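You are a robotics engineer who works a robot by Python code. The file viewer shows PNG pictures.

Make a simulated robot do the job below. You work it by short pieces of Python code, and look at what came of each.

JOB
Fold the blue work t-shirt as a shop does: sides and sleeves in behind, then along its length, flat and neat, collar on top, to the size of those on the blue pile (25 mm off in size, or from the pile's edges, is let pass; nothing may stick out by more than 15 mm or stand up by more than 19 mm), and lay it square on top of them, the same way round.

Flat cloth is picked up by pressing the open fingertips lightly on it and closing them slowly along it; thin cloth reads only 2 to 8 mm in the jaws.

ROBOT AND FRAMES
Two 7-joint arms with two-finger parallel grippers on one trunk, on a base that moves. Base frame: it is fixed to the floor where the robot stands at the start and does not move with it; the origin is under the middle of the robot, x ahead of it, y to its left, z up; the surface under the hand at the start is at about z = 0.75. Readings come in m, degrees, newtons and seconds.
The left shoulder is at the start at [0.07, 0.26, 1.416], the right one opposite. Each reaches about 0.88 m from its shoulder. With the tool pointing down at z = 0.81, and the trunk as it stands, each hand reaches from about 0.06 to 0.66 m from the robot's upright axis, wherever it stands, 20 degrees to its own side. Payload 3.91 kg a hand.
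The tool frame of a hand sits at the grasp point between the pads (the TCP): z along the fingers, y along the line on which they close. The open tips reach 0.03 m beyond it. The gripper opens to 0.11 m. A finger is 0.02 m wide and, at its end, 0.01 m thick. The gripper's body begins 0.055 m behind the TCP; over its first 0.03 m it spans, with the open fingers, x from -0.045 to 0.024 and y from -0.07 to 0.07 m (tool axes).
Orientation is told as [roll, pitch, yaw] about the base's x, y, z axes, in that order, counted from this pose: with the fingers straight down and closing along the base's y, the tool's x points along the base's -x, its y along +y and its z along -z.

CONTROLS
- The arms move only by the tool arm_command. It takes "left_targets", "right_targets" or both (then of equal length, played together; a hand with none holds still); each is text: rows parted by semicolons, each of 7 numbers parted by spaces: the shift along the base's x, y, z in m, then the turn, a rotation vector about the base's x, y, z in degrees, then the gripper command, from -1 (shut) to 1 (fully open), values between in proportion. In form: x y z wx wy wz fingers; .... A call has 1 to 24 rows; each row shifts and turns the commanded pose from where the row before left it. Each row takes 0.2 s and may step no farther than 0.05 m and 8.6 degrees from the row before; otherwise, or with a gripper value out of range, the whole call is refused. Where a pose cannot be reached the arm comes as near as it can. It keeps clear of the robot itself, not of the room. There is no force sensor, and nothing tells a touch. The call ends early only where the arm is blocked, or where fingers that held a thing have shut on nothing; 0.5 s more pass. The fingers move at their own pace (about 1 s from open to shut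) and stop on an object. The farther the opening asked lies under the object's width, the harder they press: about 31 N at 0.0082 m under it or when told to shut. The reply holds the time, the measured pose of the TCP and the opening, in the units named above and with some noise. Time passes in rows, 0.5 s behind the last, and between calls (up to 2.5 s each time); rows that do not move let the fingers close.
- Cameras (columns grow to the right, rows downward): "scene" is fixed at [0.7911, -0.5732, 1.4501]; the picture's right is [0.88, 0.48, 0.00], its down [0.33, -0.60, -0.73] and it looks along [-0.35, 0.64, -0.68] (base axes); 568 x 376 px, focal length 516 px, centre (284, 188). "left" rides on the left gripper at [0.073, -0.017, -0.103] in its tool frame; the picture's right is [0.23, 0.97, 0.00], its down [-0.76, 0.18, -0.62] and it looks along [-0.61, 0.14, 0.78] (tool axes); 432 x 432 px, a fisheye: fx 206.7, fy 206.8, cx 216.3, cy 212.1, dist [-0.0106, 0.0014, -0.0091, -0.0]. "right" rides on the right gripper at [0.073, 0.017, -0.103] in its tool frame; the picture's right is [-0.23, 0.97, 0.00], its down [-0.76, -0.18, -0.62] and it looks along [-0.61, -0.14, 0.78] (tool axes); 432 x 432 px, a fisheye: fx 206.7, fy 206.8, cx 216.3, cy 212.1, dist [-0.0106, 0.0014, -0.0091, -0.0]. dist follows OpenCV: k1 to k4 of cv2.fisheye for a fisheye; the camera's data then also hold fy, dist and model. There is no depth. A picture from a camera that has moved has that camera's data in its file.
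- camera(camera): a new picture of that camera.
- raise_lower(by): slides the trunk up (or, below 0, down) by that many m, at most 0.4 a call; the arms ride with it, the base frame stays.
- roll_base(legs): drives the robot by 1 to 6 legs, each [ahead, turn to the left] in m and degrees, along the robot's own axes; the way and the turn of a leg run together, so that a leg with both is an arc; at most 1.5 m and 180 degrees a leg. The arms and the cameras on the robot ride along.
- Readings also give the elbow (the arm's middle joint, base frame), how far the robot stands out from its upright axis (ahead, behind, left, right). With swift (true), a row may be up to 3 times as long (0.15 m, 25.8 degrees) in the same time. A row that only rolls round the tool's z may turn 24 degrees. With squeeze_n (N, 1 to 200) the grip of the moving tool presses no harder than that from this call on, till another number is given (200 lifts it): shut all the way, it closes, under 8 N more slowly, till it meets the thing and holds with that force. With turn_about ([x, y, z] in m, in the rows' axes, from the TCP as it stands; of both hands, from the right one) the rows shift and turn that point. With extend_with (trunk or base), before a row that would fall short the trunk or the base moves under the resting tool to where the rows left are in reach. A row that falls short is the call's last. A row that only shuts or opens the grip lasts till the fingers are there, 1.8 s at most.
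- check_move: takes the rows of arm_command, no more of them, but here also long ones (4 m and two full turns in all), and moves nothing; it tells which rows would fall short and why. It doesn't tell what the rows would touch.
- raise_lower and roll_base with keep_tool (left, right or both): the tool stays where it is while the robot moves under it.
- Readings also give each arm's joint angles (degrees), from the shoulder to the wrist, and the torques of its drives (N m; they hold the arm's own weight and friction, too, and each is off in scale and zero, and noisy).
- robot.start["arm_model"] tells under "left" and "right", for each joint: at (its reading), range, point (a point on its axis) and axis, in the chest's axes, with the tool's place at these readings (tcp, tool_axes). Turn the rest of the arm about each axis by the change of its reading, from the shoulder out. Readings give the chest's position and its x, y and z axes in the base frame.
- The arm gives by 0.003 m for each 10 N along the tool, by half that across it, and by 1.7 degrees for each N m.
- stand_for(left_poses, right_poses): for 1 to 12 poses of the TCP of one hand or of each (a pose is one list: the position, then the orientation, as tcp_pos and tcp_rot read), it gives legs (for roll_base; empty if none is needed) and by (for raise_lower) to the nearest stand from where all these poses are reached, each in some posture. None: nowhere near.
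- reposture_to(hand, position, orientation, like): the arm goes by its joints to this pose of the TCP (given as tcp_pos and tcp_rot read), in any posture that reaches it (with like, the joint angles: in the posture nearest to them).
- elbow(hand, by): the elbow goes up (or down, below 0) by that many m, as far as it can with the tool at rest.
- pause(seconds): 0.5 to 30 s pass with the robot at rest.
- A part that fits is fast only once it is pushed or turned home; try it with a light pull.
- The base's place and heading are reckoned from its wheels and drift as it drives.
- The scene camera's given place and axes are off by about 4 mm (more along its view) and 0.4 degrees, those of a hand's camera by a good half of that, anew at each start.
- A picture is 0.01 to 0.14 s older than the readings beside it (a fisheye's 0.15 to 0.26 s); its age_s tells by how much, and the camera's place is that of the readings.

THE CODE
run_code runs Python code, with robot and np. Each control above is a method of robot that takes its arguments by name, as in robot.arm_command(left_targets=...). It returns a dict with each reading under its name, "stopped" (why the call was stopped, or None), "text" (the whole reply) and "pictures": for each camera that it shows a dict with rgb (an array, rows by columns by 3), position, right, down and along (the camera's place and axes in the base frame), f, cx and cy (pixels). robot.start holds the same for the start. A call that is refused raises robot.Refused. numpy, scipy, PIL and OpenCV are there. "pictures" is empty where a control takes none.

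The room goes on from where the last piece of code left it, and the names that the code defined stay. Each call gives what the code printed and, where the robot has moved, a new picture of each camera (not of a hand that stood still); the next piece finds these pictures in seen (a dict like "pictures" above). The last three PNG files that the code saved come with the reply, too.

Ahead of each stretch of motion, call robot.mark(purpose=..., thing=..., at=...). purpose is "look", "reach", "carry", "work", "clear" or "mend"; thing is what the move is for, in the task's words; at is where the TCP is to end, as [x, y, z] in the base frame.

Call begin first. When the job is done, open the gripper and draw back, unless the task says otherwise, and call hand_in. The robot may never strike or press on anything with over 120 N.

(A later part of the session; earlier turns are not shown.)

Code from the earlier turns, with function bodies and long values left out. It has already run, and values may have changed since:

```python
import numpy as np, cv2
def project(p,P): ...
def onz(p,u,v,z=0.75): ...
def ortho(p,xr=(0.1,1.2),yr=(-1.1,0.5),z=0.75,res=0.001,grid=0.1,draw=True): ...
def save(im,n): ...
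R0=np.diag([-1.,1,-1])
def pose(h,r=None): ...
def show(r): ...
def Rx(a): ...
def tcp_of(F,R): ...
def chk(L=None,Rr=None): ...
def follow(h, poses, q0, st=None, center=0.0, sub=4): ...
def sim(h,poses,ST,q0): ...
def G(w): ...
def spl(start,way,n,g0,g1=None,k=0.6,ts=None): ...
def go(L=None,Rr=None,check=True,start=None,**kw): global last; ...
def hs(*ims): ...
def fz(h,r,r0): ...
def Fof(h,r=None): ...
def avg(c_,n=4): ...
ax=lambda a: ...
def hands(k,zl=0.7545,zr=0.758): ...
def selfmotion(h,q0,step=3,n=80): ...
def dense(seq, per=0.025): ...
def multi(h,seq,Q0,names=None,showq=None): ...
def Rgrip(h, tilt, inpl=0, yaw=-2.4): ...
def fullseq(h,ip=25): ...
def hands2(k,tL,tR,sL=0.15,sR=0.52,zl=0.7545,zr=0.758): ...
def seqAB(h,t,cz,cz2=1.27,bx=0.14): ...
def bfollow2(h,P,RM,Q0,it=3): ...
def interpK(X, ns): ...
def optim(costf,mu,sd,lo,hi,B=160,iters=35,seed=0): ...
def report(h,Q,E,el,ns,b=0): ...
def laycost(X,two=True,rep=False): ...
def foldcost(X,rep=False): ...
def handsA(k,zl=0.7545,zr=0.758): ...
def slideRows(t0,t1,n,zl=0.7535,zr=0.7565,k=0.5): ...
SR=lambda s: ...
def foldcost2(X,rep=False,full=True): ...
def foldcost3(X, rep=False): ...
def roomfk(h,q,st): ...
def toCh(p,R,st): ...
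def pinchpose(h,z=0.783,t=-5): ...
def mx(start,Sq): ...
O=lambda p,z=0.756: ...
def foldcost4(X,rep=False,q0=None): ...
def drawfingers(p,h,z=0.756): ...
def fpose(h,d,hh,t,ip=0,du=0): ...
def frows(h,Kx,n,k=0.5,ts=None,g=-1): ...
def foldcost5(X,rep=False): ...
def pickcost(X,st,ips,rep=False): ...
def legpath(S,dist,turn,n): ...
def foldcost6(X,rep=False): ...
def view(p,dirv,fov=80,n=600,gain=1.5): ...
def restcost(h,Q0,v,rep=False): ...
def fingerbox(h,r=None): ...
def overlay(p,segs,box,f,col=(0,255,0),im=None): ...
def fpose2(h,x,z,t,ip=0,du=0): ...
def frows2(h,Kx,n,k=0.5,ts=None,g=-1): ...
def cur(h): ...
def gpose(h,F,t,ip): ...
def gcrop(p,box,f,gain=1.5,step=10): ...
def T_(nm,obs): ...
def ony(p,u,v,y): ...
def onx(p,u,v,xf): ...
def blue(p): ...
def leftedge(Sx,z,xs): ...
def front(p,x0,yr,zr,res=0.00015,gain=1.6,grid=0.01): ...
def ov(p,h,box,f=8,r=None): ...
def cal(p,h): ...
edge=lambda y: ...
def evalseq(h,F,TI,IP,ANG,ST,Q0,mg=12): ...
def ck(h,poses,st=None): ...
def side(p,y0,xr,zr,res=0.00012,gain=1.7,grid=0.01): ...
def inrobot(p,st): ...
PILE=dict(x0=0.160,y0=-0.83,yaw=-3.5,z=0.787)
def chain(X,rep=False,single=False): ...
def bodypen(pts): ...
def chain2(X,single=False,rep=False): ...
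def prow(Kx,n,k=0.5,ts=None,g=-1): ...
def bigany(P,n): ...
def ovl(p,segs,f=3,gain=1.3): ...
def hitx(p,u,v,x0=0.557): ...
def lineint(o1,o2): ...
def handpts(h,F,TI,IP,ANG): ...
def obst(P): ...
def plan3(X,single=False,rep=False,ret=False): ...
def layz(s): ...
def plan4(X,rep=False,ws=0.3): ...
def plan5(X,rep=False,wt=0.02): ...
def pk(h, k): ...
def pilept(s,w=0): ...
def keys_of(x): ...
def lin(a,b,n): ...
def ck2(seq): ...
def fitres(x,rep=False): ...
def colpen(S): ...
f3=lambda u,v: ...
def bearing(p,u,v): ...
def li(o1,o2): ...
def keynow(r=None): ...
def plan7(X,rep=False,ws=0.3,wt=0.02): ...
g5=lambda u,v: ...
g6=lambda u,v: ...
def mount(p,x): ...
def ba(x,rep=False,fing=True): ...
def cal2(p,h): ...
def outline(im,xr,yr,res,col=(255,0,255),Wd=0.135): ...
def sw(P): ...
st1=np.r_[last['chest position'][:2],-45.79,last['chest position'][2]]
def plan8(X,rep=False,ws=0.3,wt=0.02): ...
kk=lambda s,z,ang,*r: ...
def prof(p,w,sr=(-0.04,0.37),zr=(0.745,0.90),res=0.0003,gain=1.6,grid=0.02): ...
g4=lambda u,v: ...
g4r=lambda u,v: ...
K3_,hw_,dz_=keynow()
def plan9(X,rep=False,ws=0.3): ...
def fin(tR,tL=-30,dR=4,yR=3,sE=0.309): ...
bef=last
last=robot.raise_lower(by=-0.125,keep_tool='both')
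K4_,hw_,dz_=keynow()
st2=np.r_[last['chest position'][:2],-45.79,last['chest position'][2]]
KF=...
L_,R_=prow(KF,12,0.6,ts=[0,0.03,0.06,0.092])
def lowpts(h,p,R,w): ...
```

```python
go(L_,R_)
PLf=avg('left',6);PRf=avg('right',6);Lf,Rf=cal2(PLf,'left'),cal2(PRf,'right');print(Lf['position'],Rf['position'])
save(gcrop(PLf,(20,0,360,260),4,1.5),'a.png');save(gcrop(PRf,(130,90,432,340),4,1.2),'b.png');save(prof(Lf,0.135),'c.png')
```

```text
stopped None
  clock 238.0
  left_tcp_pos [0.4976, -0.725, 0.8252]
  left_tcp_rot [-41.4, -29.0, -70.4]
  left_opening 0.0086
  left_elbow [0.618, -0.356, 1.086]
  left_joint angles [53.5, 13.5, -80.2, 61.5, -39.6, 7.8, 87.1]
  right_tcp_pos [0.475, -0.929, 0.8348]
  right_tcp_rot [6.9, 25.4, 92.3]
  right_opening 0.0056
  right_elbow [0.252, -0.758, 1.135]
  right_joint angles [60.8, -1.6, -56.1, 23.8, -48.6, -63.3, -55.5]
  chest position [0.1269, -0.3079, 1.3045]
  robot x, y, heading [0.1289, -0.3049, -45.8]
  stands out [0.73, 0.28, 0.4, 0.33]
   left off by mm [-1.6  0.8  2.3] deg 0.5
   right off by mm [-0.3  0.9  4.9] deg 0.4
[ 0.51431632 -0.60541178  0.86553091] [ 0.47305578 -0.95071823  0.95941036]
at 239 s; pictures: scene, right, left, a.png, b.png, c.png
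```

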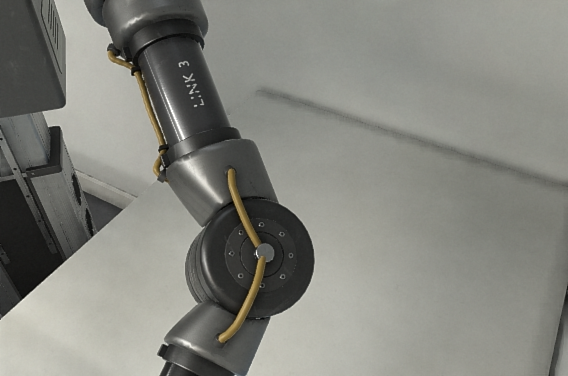

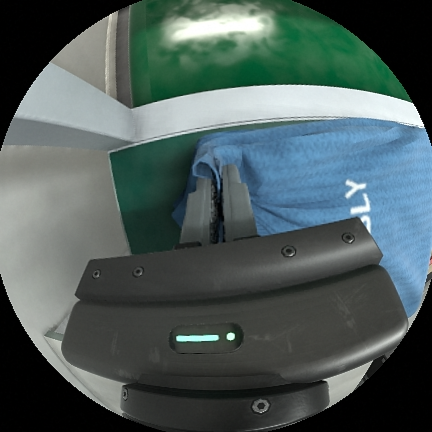

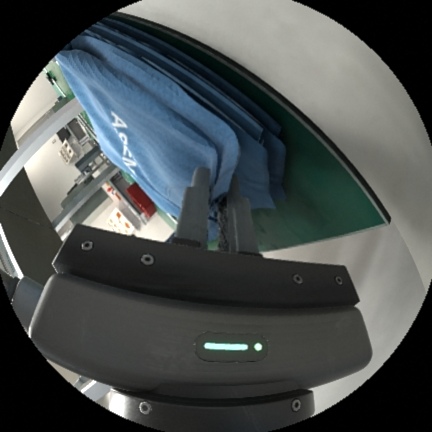

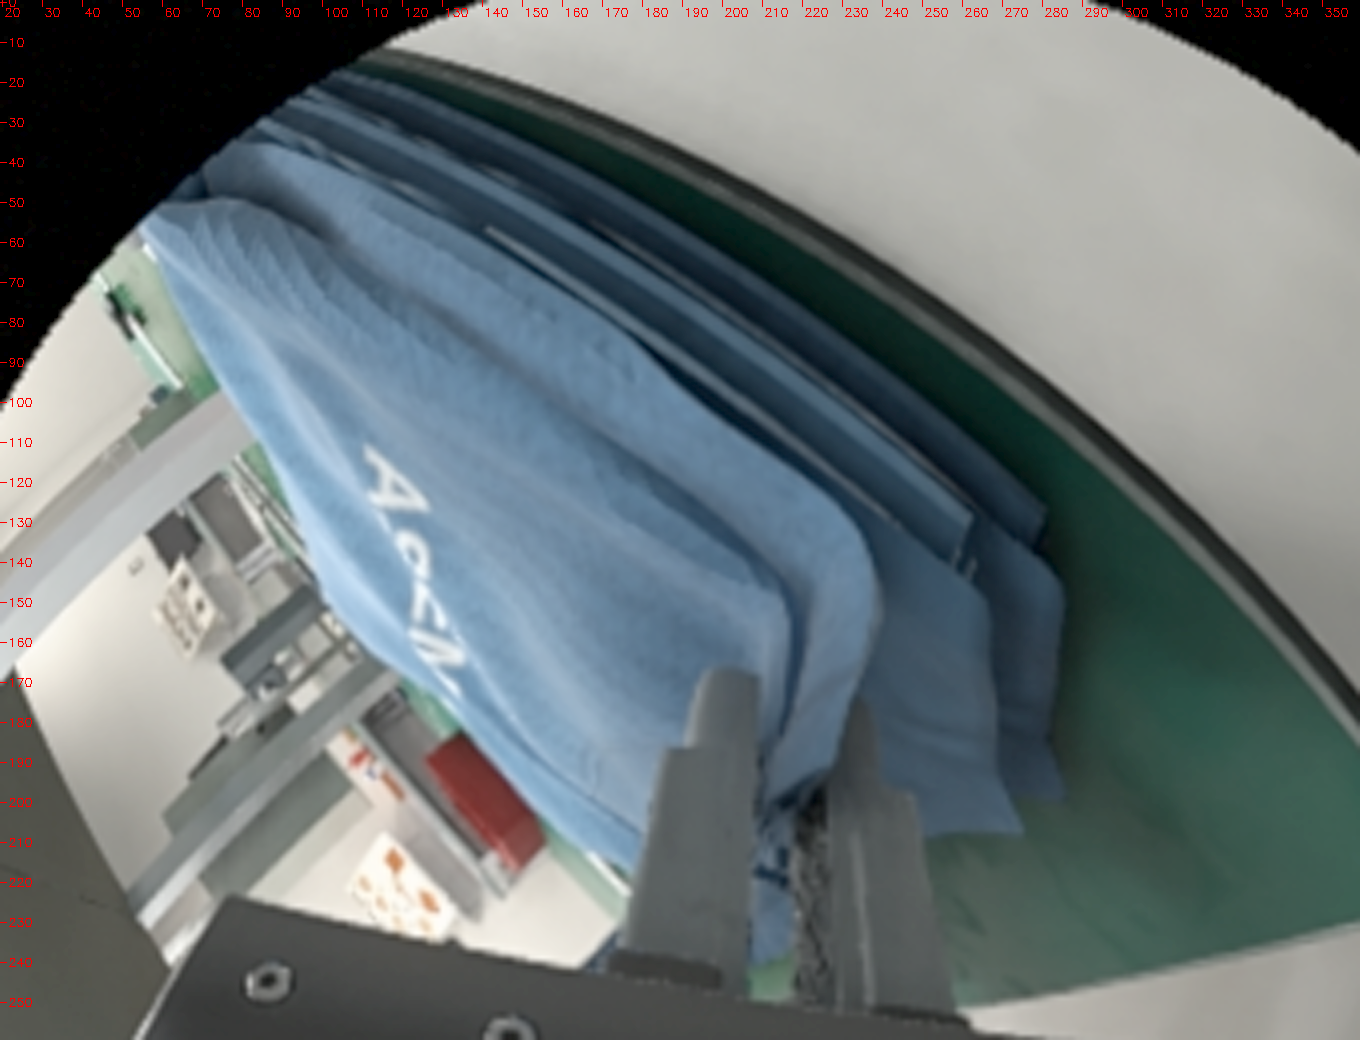

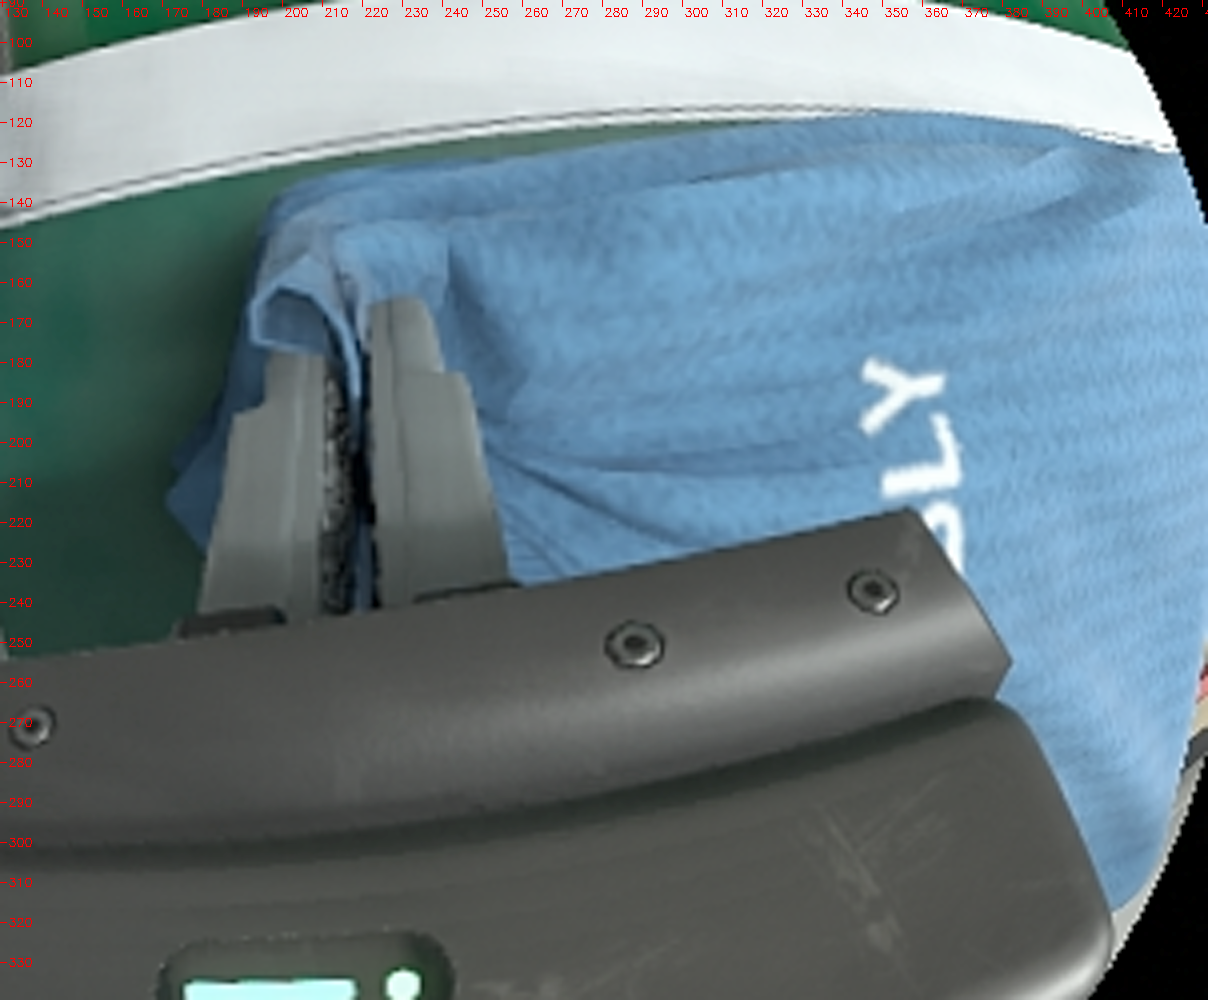

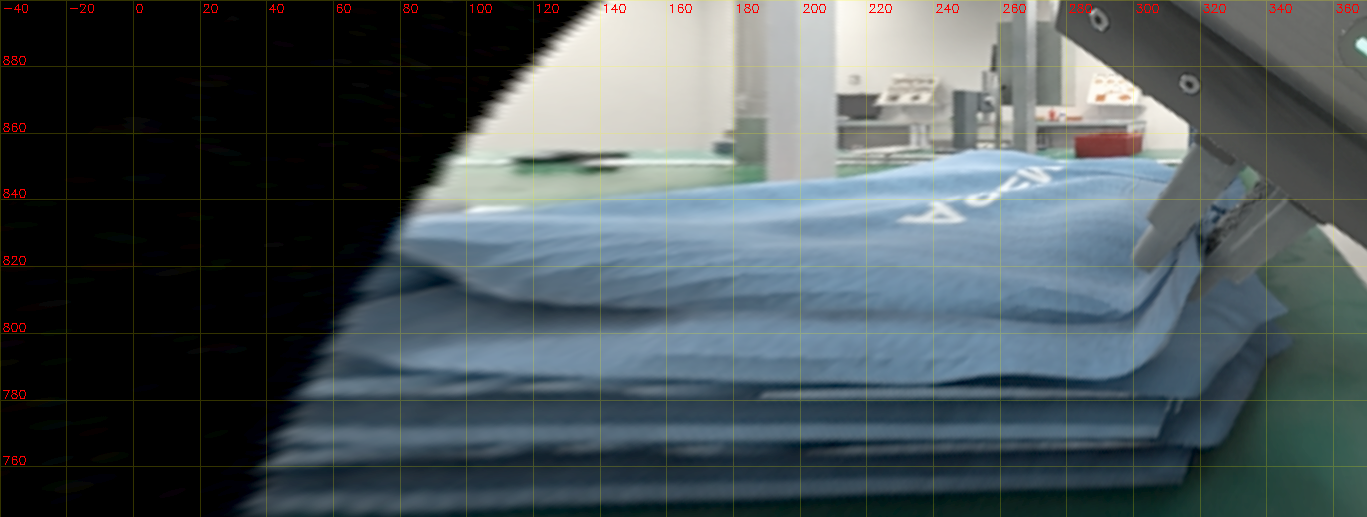

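```python
g4r=lambda u,v:(130+(u+0.5)/4-0.5,90+(v+0.5)/4-0.5)
for z in (0.80,0.81,0.82):
    print(z,'L sil',[sw(onz(Lf,*g4(*q),z)).tolist() for q in ((143,215),(215,385),(265,470),(325,600))],'R sil',[sw(onz(Rf,*g4r(*q),z)).tolist() for q in ((1203,660),(1185,780),(1165,860),(1120,908))])
    print('   Y',sw(onz(Rf,*g4r(903,385),z)),'right edges hem',[sw(onz(Rf,*g4r(*q),z)).tolist() for q in ((330,175),(600,147),(900,113),(1170,155))],'top',[sw(onz(Rf,*g4r(*q),z)).tolist() for q in ((420,218),(700,180),(950,143))])
xr,yr=(0.13,0.57),(-1.02,-0.65)
save(hs(*[outline(ortho(p,xr,yr,0.803,0.0005,0.05),xr,yr,0.0005) for p in (Lf,Rf)]),'c.png')
print(keynow()[0].round(3),sw(Fof('left')),Fof('left')[2],sw(Fof('right')),Fof('right')[2])
print(fz('left',last,bef),fz('right',last,bef))
```

```text
0.8 L sil [[-0.1559, 0.0411], [-0.1465, -0.105], [-0.1092, -0.1683], [-0.1581, -0.3989]] R sil [[-0.0094, 0.0459], [-0.0288, 0.111], [-0.0428, 0.1639], [-0.0087, 0.1762]]
   Y [ 0.1811 -0.0792] right edges hem [[0.3057, -0.1363], [0.2517, -0.1358], [0.172, -0.1429], [0.0363, -0.1414]] top [[0.29, -0.1254], [0.2306, -0.1277], [0.1562, -0.1362]]
0.81 L sil [[-0.0819, 0.071], [-0.074, -0.0529], [-0.0424, -0.1066], [-0.0838, -0.3019]] R sil [[0.0105, 0.0361], [-0.0077, 0.0971], [-0.0208, 0.1466], [0.0112, 0.1582]]
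   Y [ 0.1891 -0.0812] right edges hem [[0.3059, -0.1347], [0.2552, -0.1343], [0.1805, -0.1409], [0.0533, -0.1395]] top [[0.2911, -0.1245], [0.2355, -0.1267], [0.1658, -0.1346]]
0.82 L sil [[-0.0079, 0.1008], [-0.0014, -0.0008], [0.0245, -0.0448], [-0.0094, -0.2049]] R sil [[0.0305, 0.0262], [0.0134, 0.0832], [0.0013, 0.1294], [0.031, 0.1402]]
   Y [ 0.197  -0.0831] right edges hem [[0.306, -0.1331], [0.2588, -0.1327], [0.1891, -0.1388], [0.0704, -0.1375]] top [[0.2923, -0.1236], [0.2404, -0.1256], [0.1753, -0.133]]
[  0.477  -0.842   0.807  -3.051 -35.338  -6.23    0.463   4.562  -0.492   2.38 ] [0.3053 0.0983] 0.8055181422787338 [ 0.3065 -0.1019] 0.8078962176735791
(4.653196102968648, array([-1.3,  2.3, -1.6, -1.9, -1. , -0.3, -0.1])) (2.996735973686548, array([-1.1, -4.4, -3.8, -2.8, -0.2,  1. ,  0. ]))
at 239 s; pictures: c.png
```

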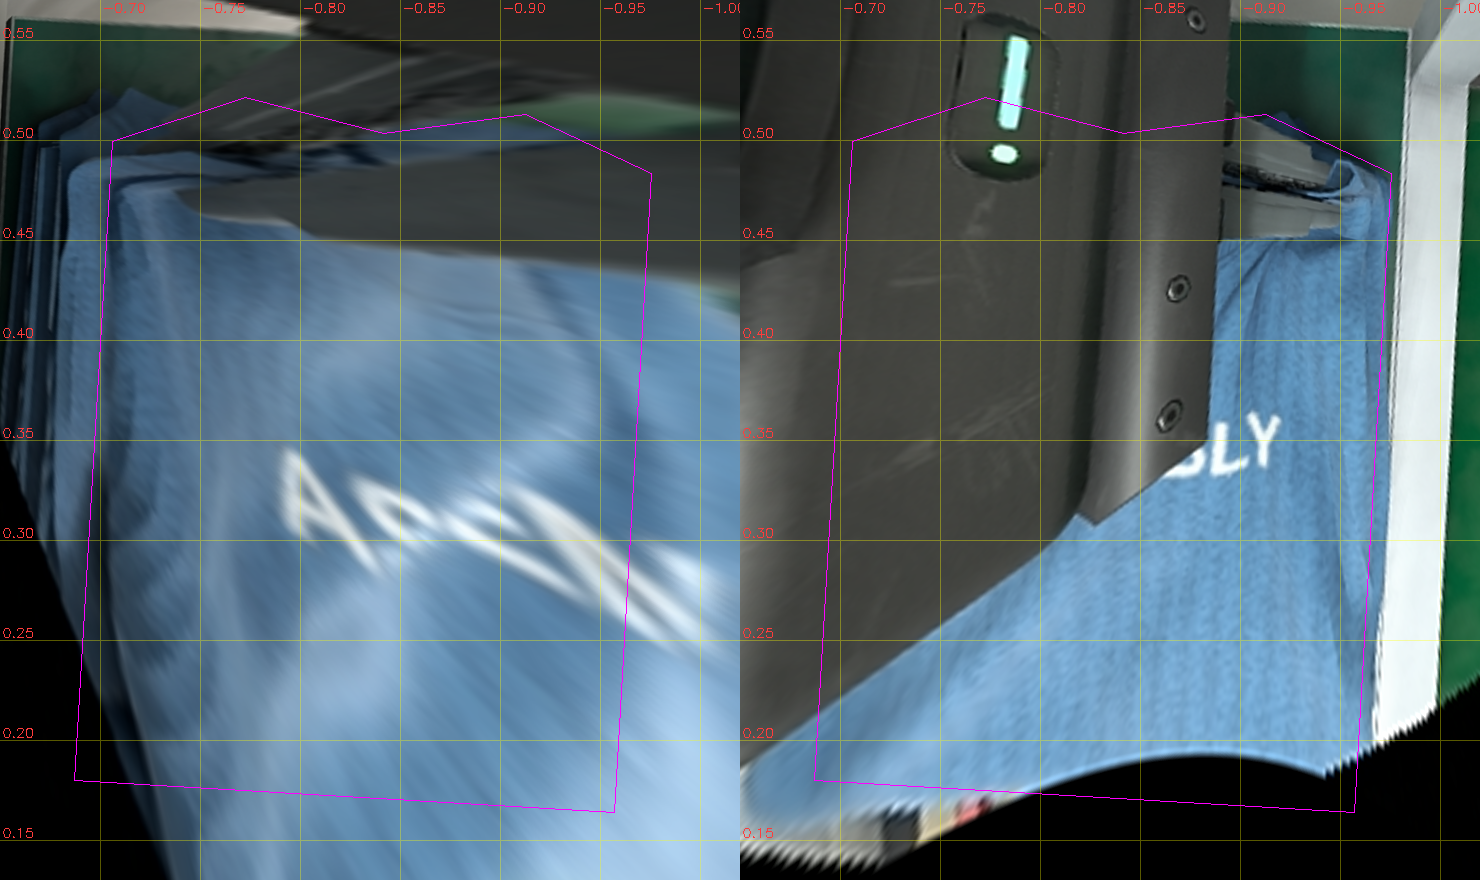

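```python
stL,stR=L_[-1][:2],R_[-1][:2];pa3=np.r_[ax(PILE['yaw']),0];up=np.array([0,0,1.])
cl=stL[1].apply([0,1,0]);cl=cl*np.sign(cl[2])   # closing axis, toward the rear finger
outL=np.sin(np.radians(30))*pa3+np.cos(np.radians(30))*up+np.r_[0.25*ax(PILE['yaw']+90),0]
outR=0.06*pa3+up+np.r_[0.25*ax(PILE['yaw']+90),0]
gO=G(0.028);Lr=[];Rr_=[]
for lift,fr,o_,g_ in ((0.005,0,0,-1),(0.008,0.3,0,gO),(0.009,0.9,0,gO),(0.009,1,0.002,gO),(0.009,1,0.008,gO),(0.009,1,0.018,gO),(0.009,1,0.030,gO),(0.009,1,0.042,gO),(0.009,1,0.050,gO)):
    Lr.append((stL[0]+0.7*lift*up+fr*0.008*cl+o_*outL,stL[1],g_));Rr_.append((stR[0]+1.25*lift*up+fr*0.005*pa3+o_*outR,stR[1],g_))
print(gO,cl.round(2));o=sim('right',[s[:2] for s in Rr_],st2,last['right_joint angles'])
robot.mark(purpose='clear',thing='folded blue work t-shirt',at=[float(x) for x in Lr[-1][0].round(3)])
go(Lr,Rr_,start={'left':stL,'right':stR})
PLr=avg('left',6);PRr=avg('right',6);Lr2,Rr2=cal2(PLr,'left'),cal2(PRr,'right');print(Lr2['position'],Rr2['position'])
save(gcrop(PLr,(20,0,360,260),4,1.5),'a.png');save(gcrop(PRr,(130,90,432,340),4,1.2),'b.png');save(prof(Lr2,0.135),'c.png')
```

```text
-0.49090909090909085 [-0.82  0.05  0.57]
r [ 0.48 -0.93  0.84] -45 [ 61  -1 -56  25 -50 -64 -54] err 0 margin 22 el [ 0.25 -0.76  1.13] rel [ 0.41 -0.23 -0.17]
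r [ 0.48 -0.93  0.84] -45 [ 61  -1 -56  26 -51 -64 -54] err 0 margin 22 el [ 0.25 -0.76  1.14] rel [ 0.41 -0.23 -0.17]
r [ 0.48 -0.93  0.84] -45 [ 61  -2 -56  24 -50 -64 -55] err 0 margin 21 el [ 0.25 -0.76  1.14] rel [ 0.41 -0.22 -0.17]
r [ 0.48 -0.93  0.84] -45 [ 62  -2 -56  24 -50 -64 -55] err 0 margin 21 el [ 0.25 -0.76  1.14] rel [ 0.41 -0.22 -0.16]
r [ 0.48 -0.93  0.85] -45 [ 62  -1 -55  26 -52 -65 -53] err 0 margin 22 el [ 0.25 -0.76  1.14] rel [ 0.41 -0.23 -0.16]
r [ 0.48 -0.93  0.86] -45 [ 62  -1 -54  28 -55 -67 -50] err 0 margin 22 el [ 0.25 -0.76  1.14] rel [ 0.41 -0.23 -0.16]
r [ 0.48 -0.92  0.87] -45 [ 62   0 -52  30 -59 -69 -47] err 0 margin 23 el [ 0.25 -0.77  1.15] rel [ 0.41 -0.23 -0.16]
r [ 0.48 -0.92  0.88] -45 [ 63   0 -51  32 -63 -70 -45] err 0 margin 21 el [ 0.25 -0.77  1.15] rel [ 0.42 -0.23 -0.16]
r [ 0.48 -0.92  0.89] -45 [ 63   0 -50  32 -66 -72 -43] err 0 margin 18 el [ 0.25 -0.77  1.15] rel [ 0.42 -0.23 -0.15]
stopped None
  clock 241.1
  left_tcp_pos [0.5183, -0.7148, 0.8766]
  left_tcp_rot [-40.9, -28.9, -70.7]
  left_opening 0.0277
  left_elbow [0.65, -0.336, 1.11]
  left_joint angles [57.5, 19.2, -78.7, 72.3, -43.2, 5.2, 93.5]
  right_tcp_pos [0.4843, -0.918, 0.8914]
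  right_tcp_rot [6.4, 25.2, 92.2]
  right_opening 0.0277
  right_elbow [0.25, -0.772, 1.15]
  right_joint angles [63.2, -0.3, -49.1, 32.8, -66.5, -72.0, -42.1]
  chest position [0.1284, -0.3098, 1.3023]
  robot x, y, heading [0.1289, -0.3049, -45.8]
  stands out [0.73, 0.28, 0.43, 0.33]
   left off by mm [-0.1 -0.4 -0.5] deg 0.1
   right off by mm [ 0.3 -0.1  0.2] deg 0.3
[ 0.53439714 -0.59555402  0.91763616] [ 0.4810916  -0.94038313  1.01572434]
at 241 s; pictures: scene, right, left, a.png, b.png, c.png
```

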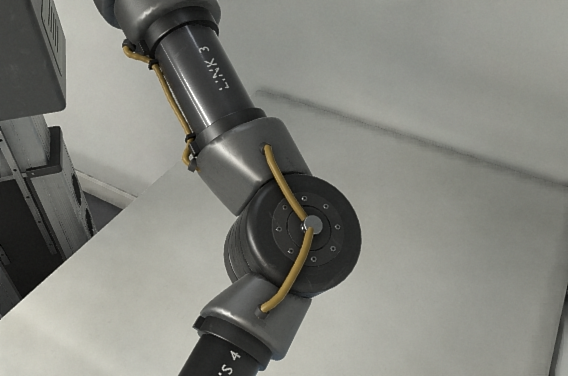

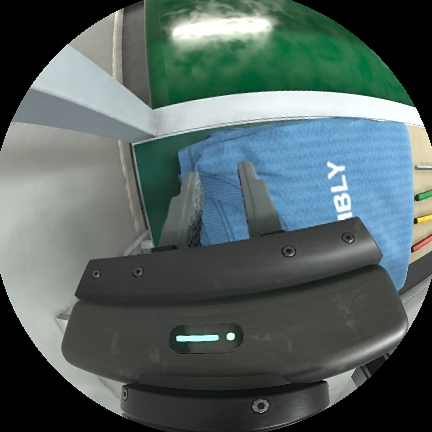

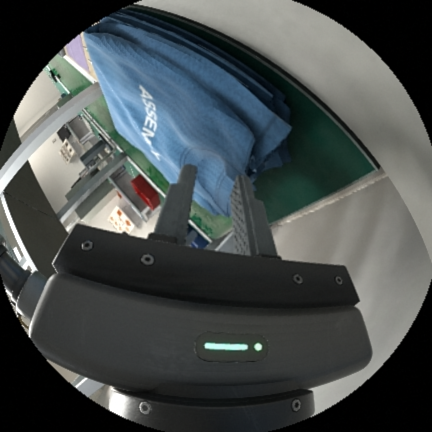

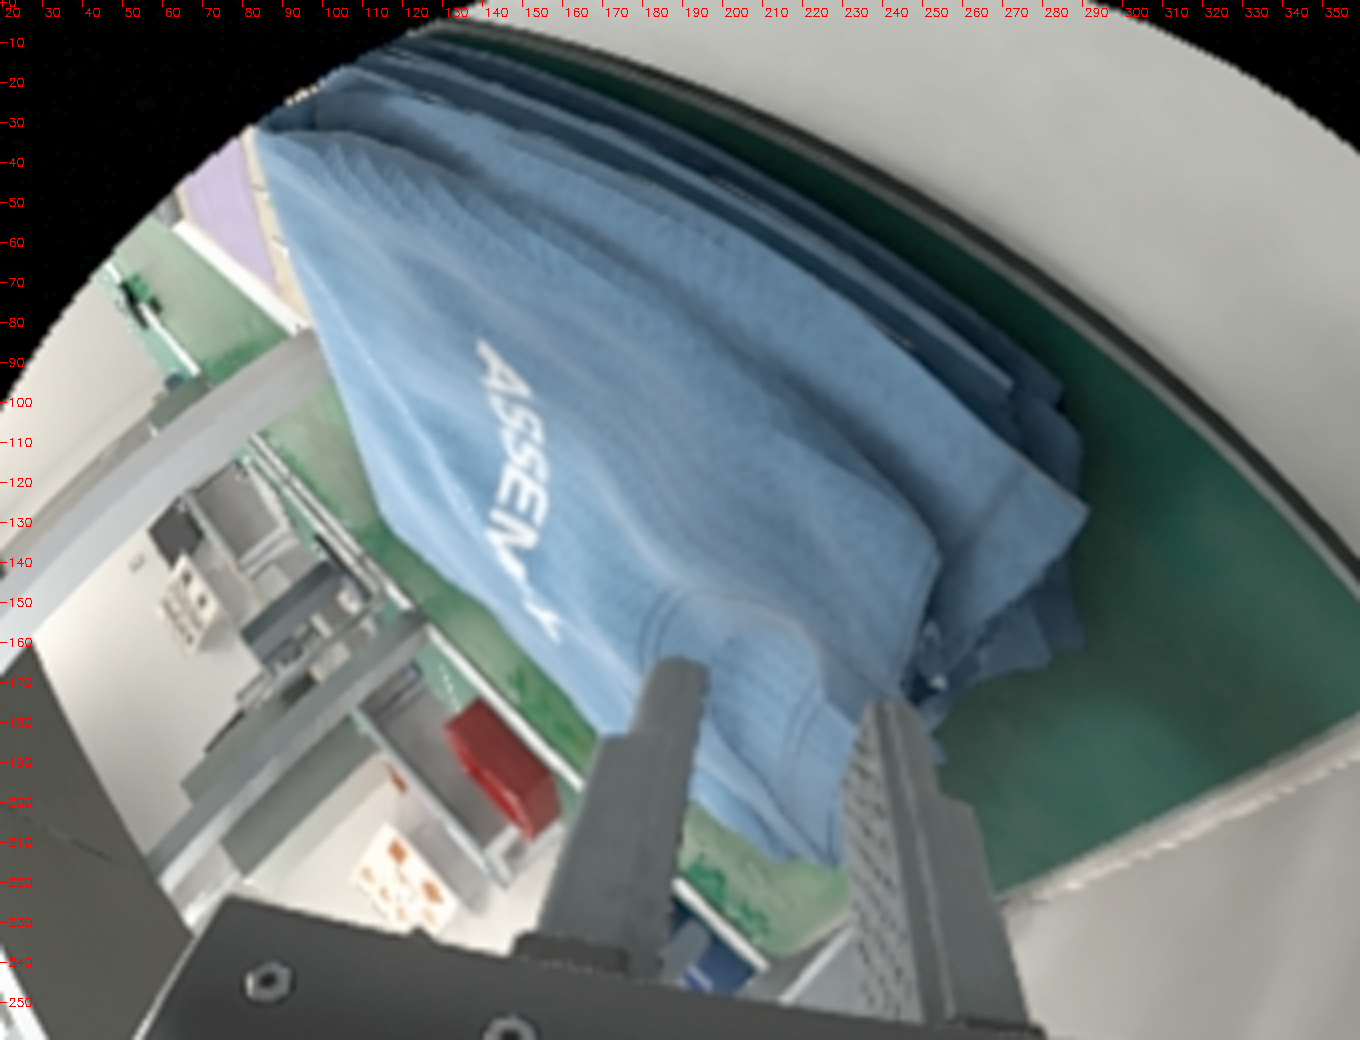

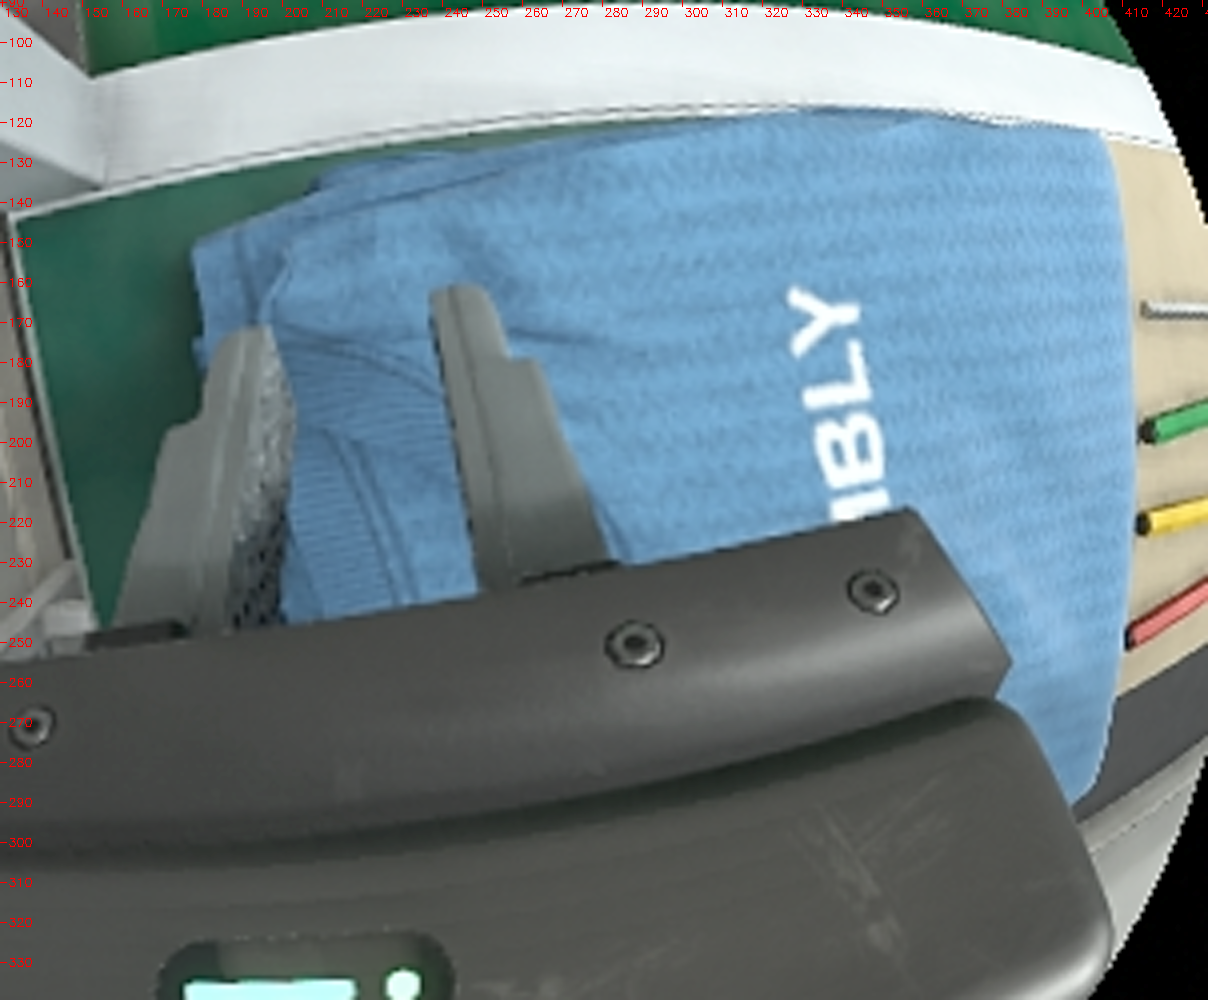

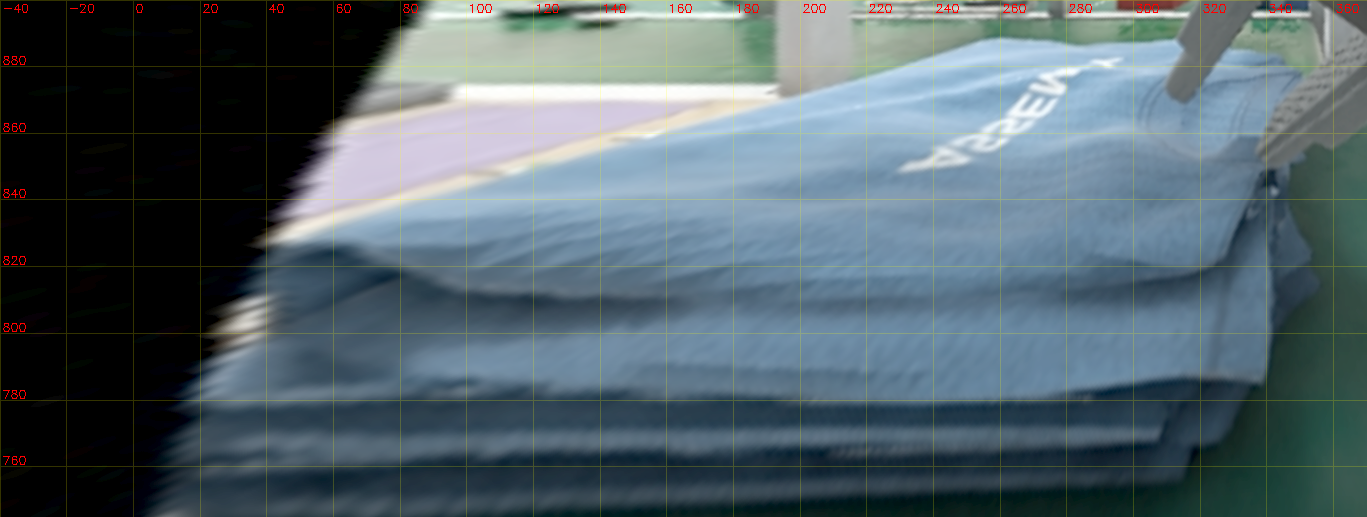

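```python
def vcam(h,P,R):
    p0=PLr if h=='left' else PRr;P0_,R0_=pose(h);D=R*R0_.inv();q=dict(p0)
    q['position']=P+D.apply(np.asarray(p0['position'])-P0_)
    for k in ('right','down','along'): q[k]=D.apply(p0[k])
    return q
def vshow(h,P,R):
    q=vcam(h,P,R);im=(q['rgb']*0.6).astype(np.uint8).copy();c=[np.r_[pilept(s,w),0.805] for s,w in ((-0.01,.15),(.36,.15),(.36,-.15),(-0.01,-.15))]
    for i in range(4):
        u,v=project(q,np.array(lin(c[i],c[(i+1)%4],30)))
        for a,b in zip(u,v): cv2.circle(im,(int(a),int(b)),1,(255,255,0) if i!=1 else (255,0,0),-1)
    return im,q['position'].round(3)
def gp(h,F,t,ip,yaw=-3.4): R=Rgrip(h,t,ip,yaw);return (tcp_of(np.array(F,float),R),R)
IL=gp('left',(0.40,-0.70,0.975),-14,10);IR=gp('right',(0.36,-0.865,0.985),8,6)
a,pa_=vshow('left',*IL);b,pb_=vshow('right',*IR);save(cv2.resize(hs(a,b),None,fx=1.6,fy=1.6),'a.png');print(pa_,pb_)
Li=spl(pose('left'),[IL],9,gO,1);Ri=spl(pose('right'),[IR],9,gO,1)
o=sim('left',[s[:2] for s in Li][::2],st2,last['left_joint angles']);o=sim('right',[s[:2] for s in Ri],st2,last['right_joint angles'])
print(chk([s[:2] for s in Li],[s[:2] for s in Ri])['text'][:300])
```

```text
[ 0.417 -0.606  1.094] [ 0.32  -0.921  1.12 ]
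l [ 0.51 -0.71  0.88] -45 [ 59  19 -79  74 -45   3  95] err 0 margin 39 el [ 0.65 -0.34  1.12] rel [ 0.39  0.35 -0.19]
l [ 0.49 -0.71  0.91] -45 [ 63  17 -80  81 -53  -4 103] err 0 margin 31 el [ 0.65 -0.36  1.14] rel [ 0.4   0.34 -0.16]
l [ 0.45 -0.7   0.95] -45 [ 70  12 -81  86 -64  -8 113] err 0 margin 20 el [ 0.65 -0.4   1.18] rel [ 0.42  0.31 -0.13]
l [ 0.43 -0.7   0.98] -45 [ 76   6 -82  87 -74  -8 122] err 0 margin 10 el [ 0.63 -0.44  1.21] rel [ 0.44  0.27 -0.09]
l [ 0.41 -0.7   1.  ] -45 [ 80   1 -83  87 -80  -6 127] err 0 margin 4 el [ 0.61 -0.46  1.24] rel [ 0.44  0.24 -0.07]
r [ 0.48 -0.91  0.9 ] -45 [ 62   1 -46  37 -73 -73 -37] err 0 margin 11 el [ 0.24 -0.78  1.15] rel [ 0.41 -0.25 -0.16]
r [ 0.46 -0.91  0.91] -45 [ 60   2 -37  42 -83 -79 -31] err 0 margin 1 el [ 0.23 -0.78  1.13] rel [ 0.41 -0.26 -0.17]
r [ 0.45 -0.9   0.93] -45 [  48   -4   -2   56  -83 -108  -50] err 0 margin 1 el [ 0.22 -0.74  1.07] rel [ 0.37 -0.23 -0.23]
r [ 0.43 -0.89  0.94] -45 [  40   -8    6   74  -64 -114  -75] err 0 margin 1 el [ 0.21 -0.7   1.04] rel [ 0.33 -0.21 -0.27]
r [ 0.41 -0.89  0.96] -45 [  34   -4   -5   88  -25 -114 -105] err 0 margin 1 el [ 0.17 -0.69  1.01] rel [ 0.31 -0.23 -0.3 ]
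r [ 0.39 -0.88  0.98] -45 [  32    2  -16   95    5 -114 -124] err 14 margin 1 el [ 0.14 -0.71  1.  ] rel [ 0.29 -0.27 -0.31]
r [ 0.38 -0.87  0.99] -45 [  29    2  -12   99    5 -114 -126] err 29 margin 1 el [ 0.14 -0.7   0.99] rel [ 0.28 -0.26 -0.32]
r [ 0.36 -0.87  1.01] -45 [  27    1   -9  102    5 -114 -128] err 41 margin 1 el [ 0.13 -0.68  0.98] rel [ 0.27 -0.26 -0.32]
r [ 0.36 -0.86  1.01] -45 [  26    0   -7  104    5 -114 -129] err 49 margin 1 el [ 0.13 -0.68  0.98] rel [ 0.26 -0.26 -0.33]
every row is in reach
at 241 s; pictures: scene, a.png
```

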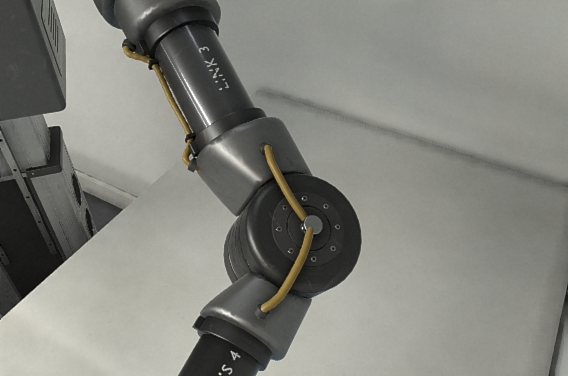

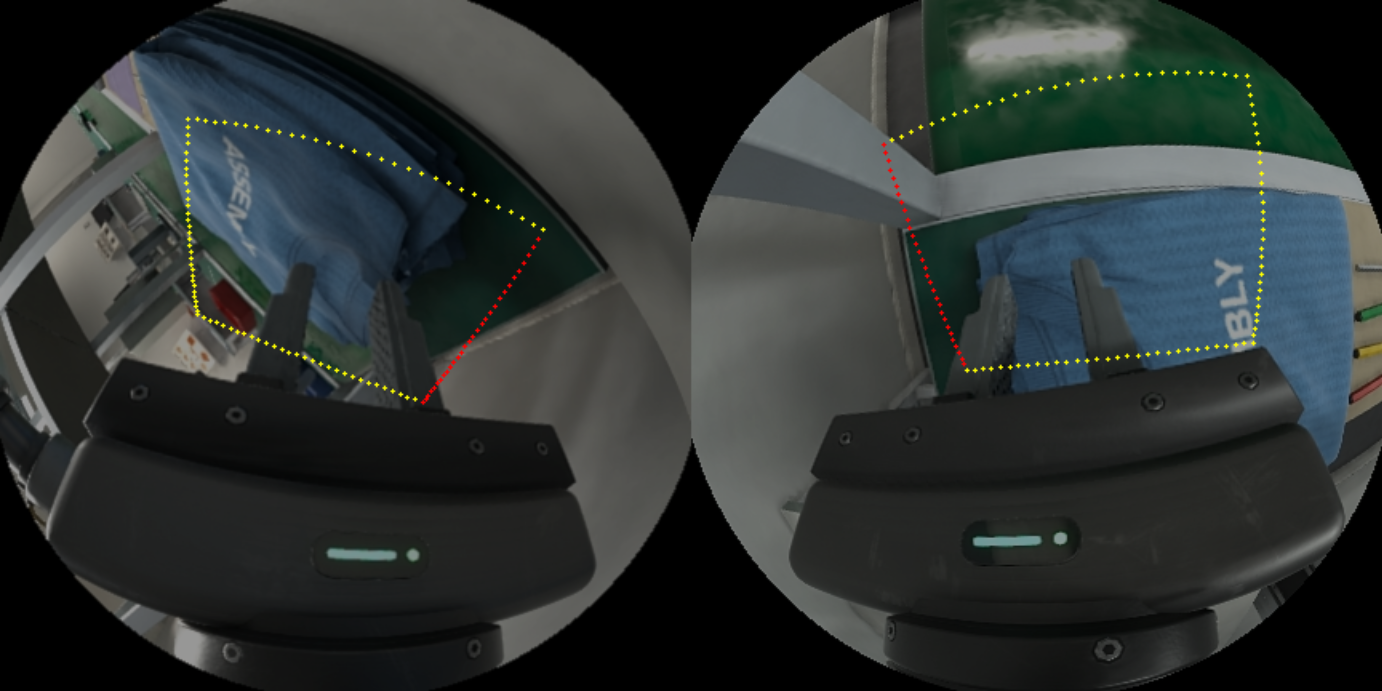

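```python
import linecache,re
for z in (0.783,0.79,0.80,0.805): print(z,'L hem',sw(onz(Lr2,*g4(1088,512),z)),'L shoulder',sw(onz(Lr2,*g4(940,555),z)),'| R hem',sw(onz(Rr2,*g4r(193,243),z)),'R shoulder',sw(onz(Rr2,*g4r(290,262),z)))
xr,yr=(0.13,0.57),(-1.02,-0.65)
save(hs(*[outline(ortho(p,xr,yr,0.802,0.0005,0.05),xr,yr,0.0005) for p in (Lr2,Rr2)]),'c.png')
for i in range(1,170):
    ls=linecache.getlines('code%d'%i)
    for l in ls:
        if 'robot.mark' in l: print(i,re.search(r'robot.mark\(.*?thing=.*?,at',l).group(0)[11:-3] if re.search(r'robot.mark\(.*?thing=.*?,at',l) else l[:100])
```

```text
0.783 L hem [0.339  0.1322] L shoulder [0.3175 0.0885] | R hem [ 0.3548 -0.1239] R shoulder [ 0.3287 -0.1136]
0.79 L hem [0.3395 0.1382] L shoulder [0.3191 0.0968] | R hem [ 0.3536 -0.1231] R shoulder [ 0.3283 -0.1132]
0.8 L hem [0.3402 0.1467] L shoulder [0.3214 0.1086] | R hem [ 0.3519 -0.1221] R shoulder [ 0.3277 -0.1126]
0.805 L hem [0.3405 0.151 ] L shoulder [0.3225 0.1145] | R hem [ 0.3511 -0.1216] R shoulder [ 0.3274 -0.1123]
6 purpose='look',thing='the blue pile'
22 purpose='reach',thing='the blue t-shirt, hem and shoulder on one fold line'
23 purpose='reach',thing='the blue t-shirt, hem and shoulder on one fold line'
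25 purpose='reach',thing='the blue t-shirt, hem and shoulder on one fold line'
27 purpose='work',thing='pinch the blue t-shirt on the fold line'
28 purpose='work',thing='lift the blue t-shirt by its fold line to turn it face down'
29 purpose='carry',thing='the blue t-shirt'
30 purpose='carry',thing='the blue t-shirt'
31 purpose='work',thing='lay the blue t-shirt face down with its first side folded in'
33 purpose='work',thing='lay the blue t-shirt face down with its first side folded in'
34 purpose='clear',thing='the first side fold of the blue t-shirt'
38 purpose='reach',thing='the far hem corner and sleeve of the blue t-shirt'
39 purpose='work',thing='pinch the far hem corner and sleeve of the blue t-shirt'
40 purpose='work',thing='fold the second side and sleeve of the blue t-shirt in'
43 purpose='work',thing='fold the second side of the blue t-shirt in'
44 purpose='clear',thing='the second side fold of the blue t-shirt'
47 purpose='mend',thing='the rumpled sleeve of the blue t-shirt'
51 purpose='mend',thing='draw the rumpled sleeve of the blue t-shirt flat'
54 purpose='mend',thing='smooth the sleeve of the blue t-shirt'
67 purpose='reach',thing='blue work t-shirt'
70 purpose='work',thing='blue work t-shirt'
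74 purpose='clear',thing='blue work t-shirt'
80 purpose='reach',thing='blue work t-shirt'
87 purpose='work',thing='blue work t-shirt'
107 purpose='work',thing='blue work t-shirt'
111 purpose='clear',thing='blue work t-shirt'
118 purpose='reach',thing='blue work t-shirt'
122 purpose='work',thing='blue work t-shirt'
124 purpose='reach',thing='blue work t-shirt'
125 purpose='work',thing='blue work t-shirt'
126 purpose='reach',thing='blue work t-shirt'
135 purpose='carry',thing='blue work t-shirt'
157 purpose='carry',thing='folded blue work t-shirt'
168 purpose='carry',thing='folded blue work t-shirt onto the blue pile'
at 241 s; pictures: c.png
```

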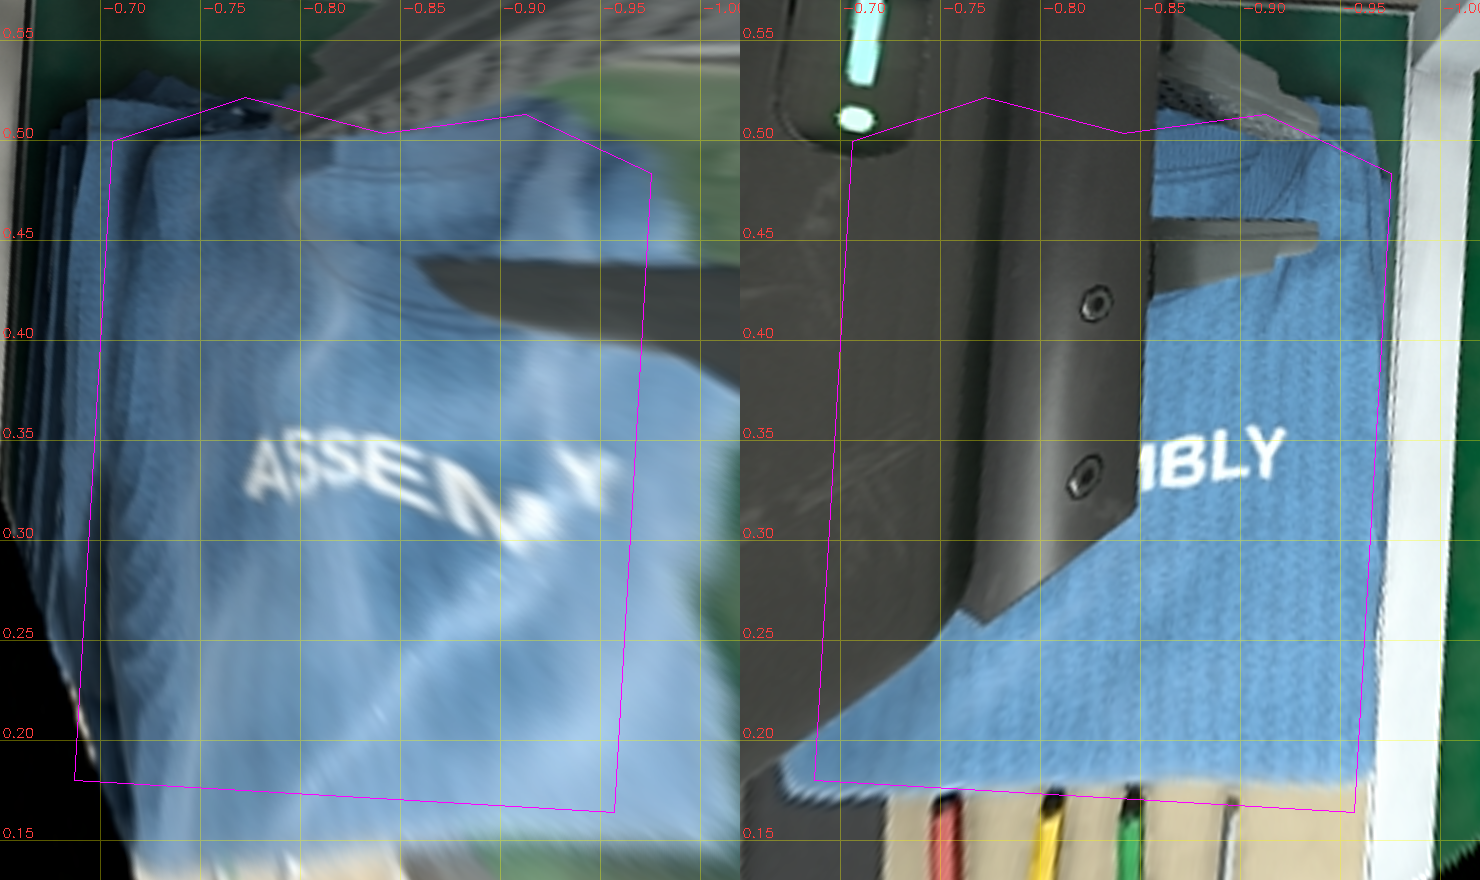

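```python
def swz(P): return np.r_[sw(P),P[2]]
def P3(s,w,z): return np.r_[pilept(s,w),z]
def sil(p,w,z=0.818,thr=0.25):
    ss=np.arange(-0.08,0.12,0.0005);u,v=project(p,np.array([P3(s,w,z) for s in ss]))
    b=cv2.remap(blue(p).astype(np.float32),u.astype(np.float32)[None],v.astype(np.float32)[None],cv2.INTER_LINEAR)[0]
    ref=np.median(b[-60:]);bad=np.where(b<0.55*ref)[0]
    if not len(bad) or u[bad[-1]]<0: return None
    s=ss[bad[-1]];c=swz(np.asarray(p['position']));return s,np.degrees(np.arctan2(c[2]-z,c[0]-s))
for w in (-0.12,-0.09,-0.06,-0.03,0,0.03,0.06,0.09,0.115):
    rows=[sil(p,w) for p in (Rr2,Lr2,Lf)];A=[];b=[]
    for r_ in rows:
        if r_ is None: continue
        s,el=r_;e=np.radians(el);n=np.array([-np.sin(e),np.cos(e)]);A.append([n[0],n[1]]);b.append(n@[s,0.818])
    out=[]
    for r0 in (0.012,0.016):
        c=np.linalg.lstsq(np.array(A),np.array(b)-r0,rcond=None)[0];out.append((round(c[0]-r0,3),round(c[1]+r0,3)))
    print(w,[None if r_ is None else (round(r_[0],3),round(r_[1])) for r_ in rows],'edge s, top z',out)
```

```text
-0.12 [(np.float64(0.038), 35), (np.float64(0.027), 17), (np.float64(0.027), 9)] edge s, top z [(np.float64(0.035), np.float64(0.822)), (np.float64(0.032), np.float64(0.822))]
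-0.09 [(np.float64(0.038), 35), (np.float64(0.03), 17), (np.float64(0.03), 9)] edge s, top z [(np.float64(0.033), np.float64(0.821)), (np.float64(0.031), np.float64(0.821))]
-0.06 [(np.float64(0.038), 35), (np.float64(0.034), 18), (np.float64(0.02), 9)] edge s, top z [(np.float64(0.035), np.float64(0.822)), (np.float64(0.032), np.float64(0.822))]
-0.03 [(np.float64(0.034), 35), (np.float64(0.039), 18), (np.float64(0.032), 9)] edge s, top z [(np.float64(0.026), np.float64(0.818)), (np.float64(0.024), np.float64(0.818))]
0 [(np.float64(0.03), 35), (np.float64(0.032), 17), (np.float64(0.019), 9)] edge s, top z [(np.float64(0.025), np.float64(0.82)), (np.float64(0.023), np.float64(0.82))]
0.03 [(np.float64(0.12), 45), (np.float64(0.03), 17), (np.float64(-0.02), 8)] edge s, top z [(np.float64(0.138), np.float64(0.847)), (np.float64(0.136), np.float64(0.847))]
0.06 [(np.float64(0.12), 45), (np.float64(0.024), 17), (np.float64(-0.03), 8)] edge s, top z [(np.float64(0.139), np.float64(0.848)), (np.float64(0.137), np.float64(0.849))]
0.09 [(np.float64(0.12), 45), (np.float64(0.017), 17), (np.float64(-0.036), 7)] edge s, top z [(np.float64(0.14), np.float64(0.849)), (np.float64(0.138), np.float64(0.85))]
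0.115 [(np.float64(0.12), 45), (np.float64(0.016), 17), (np.float64(0.023), 9)] edge s, top z [(np.float64(0.137), np.float64(0.846)), (np.float64(0.135), np.float64(0.846))]
at 241 s; pictures: none, as the robot has not moved
```

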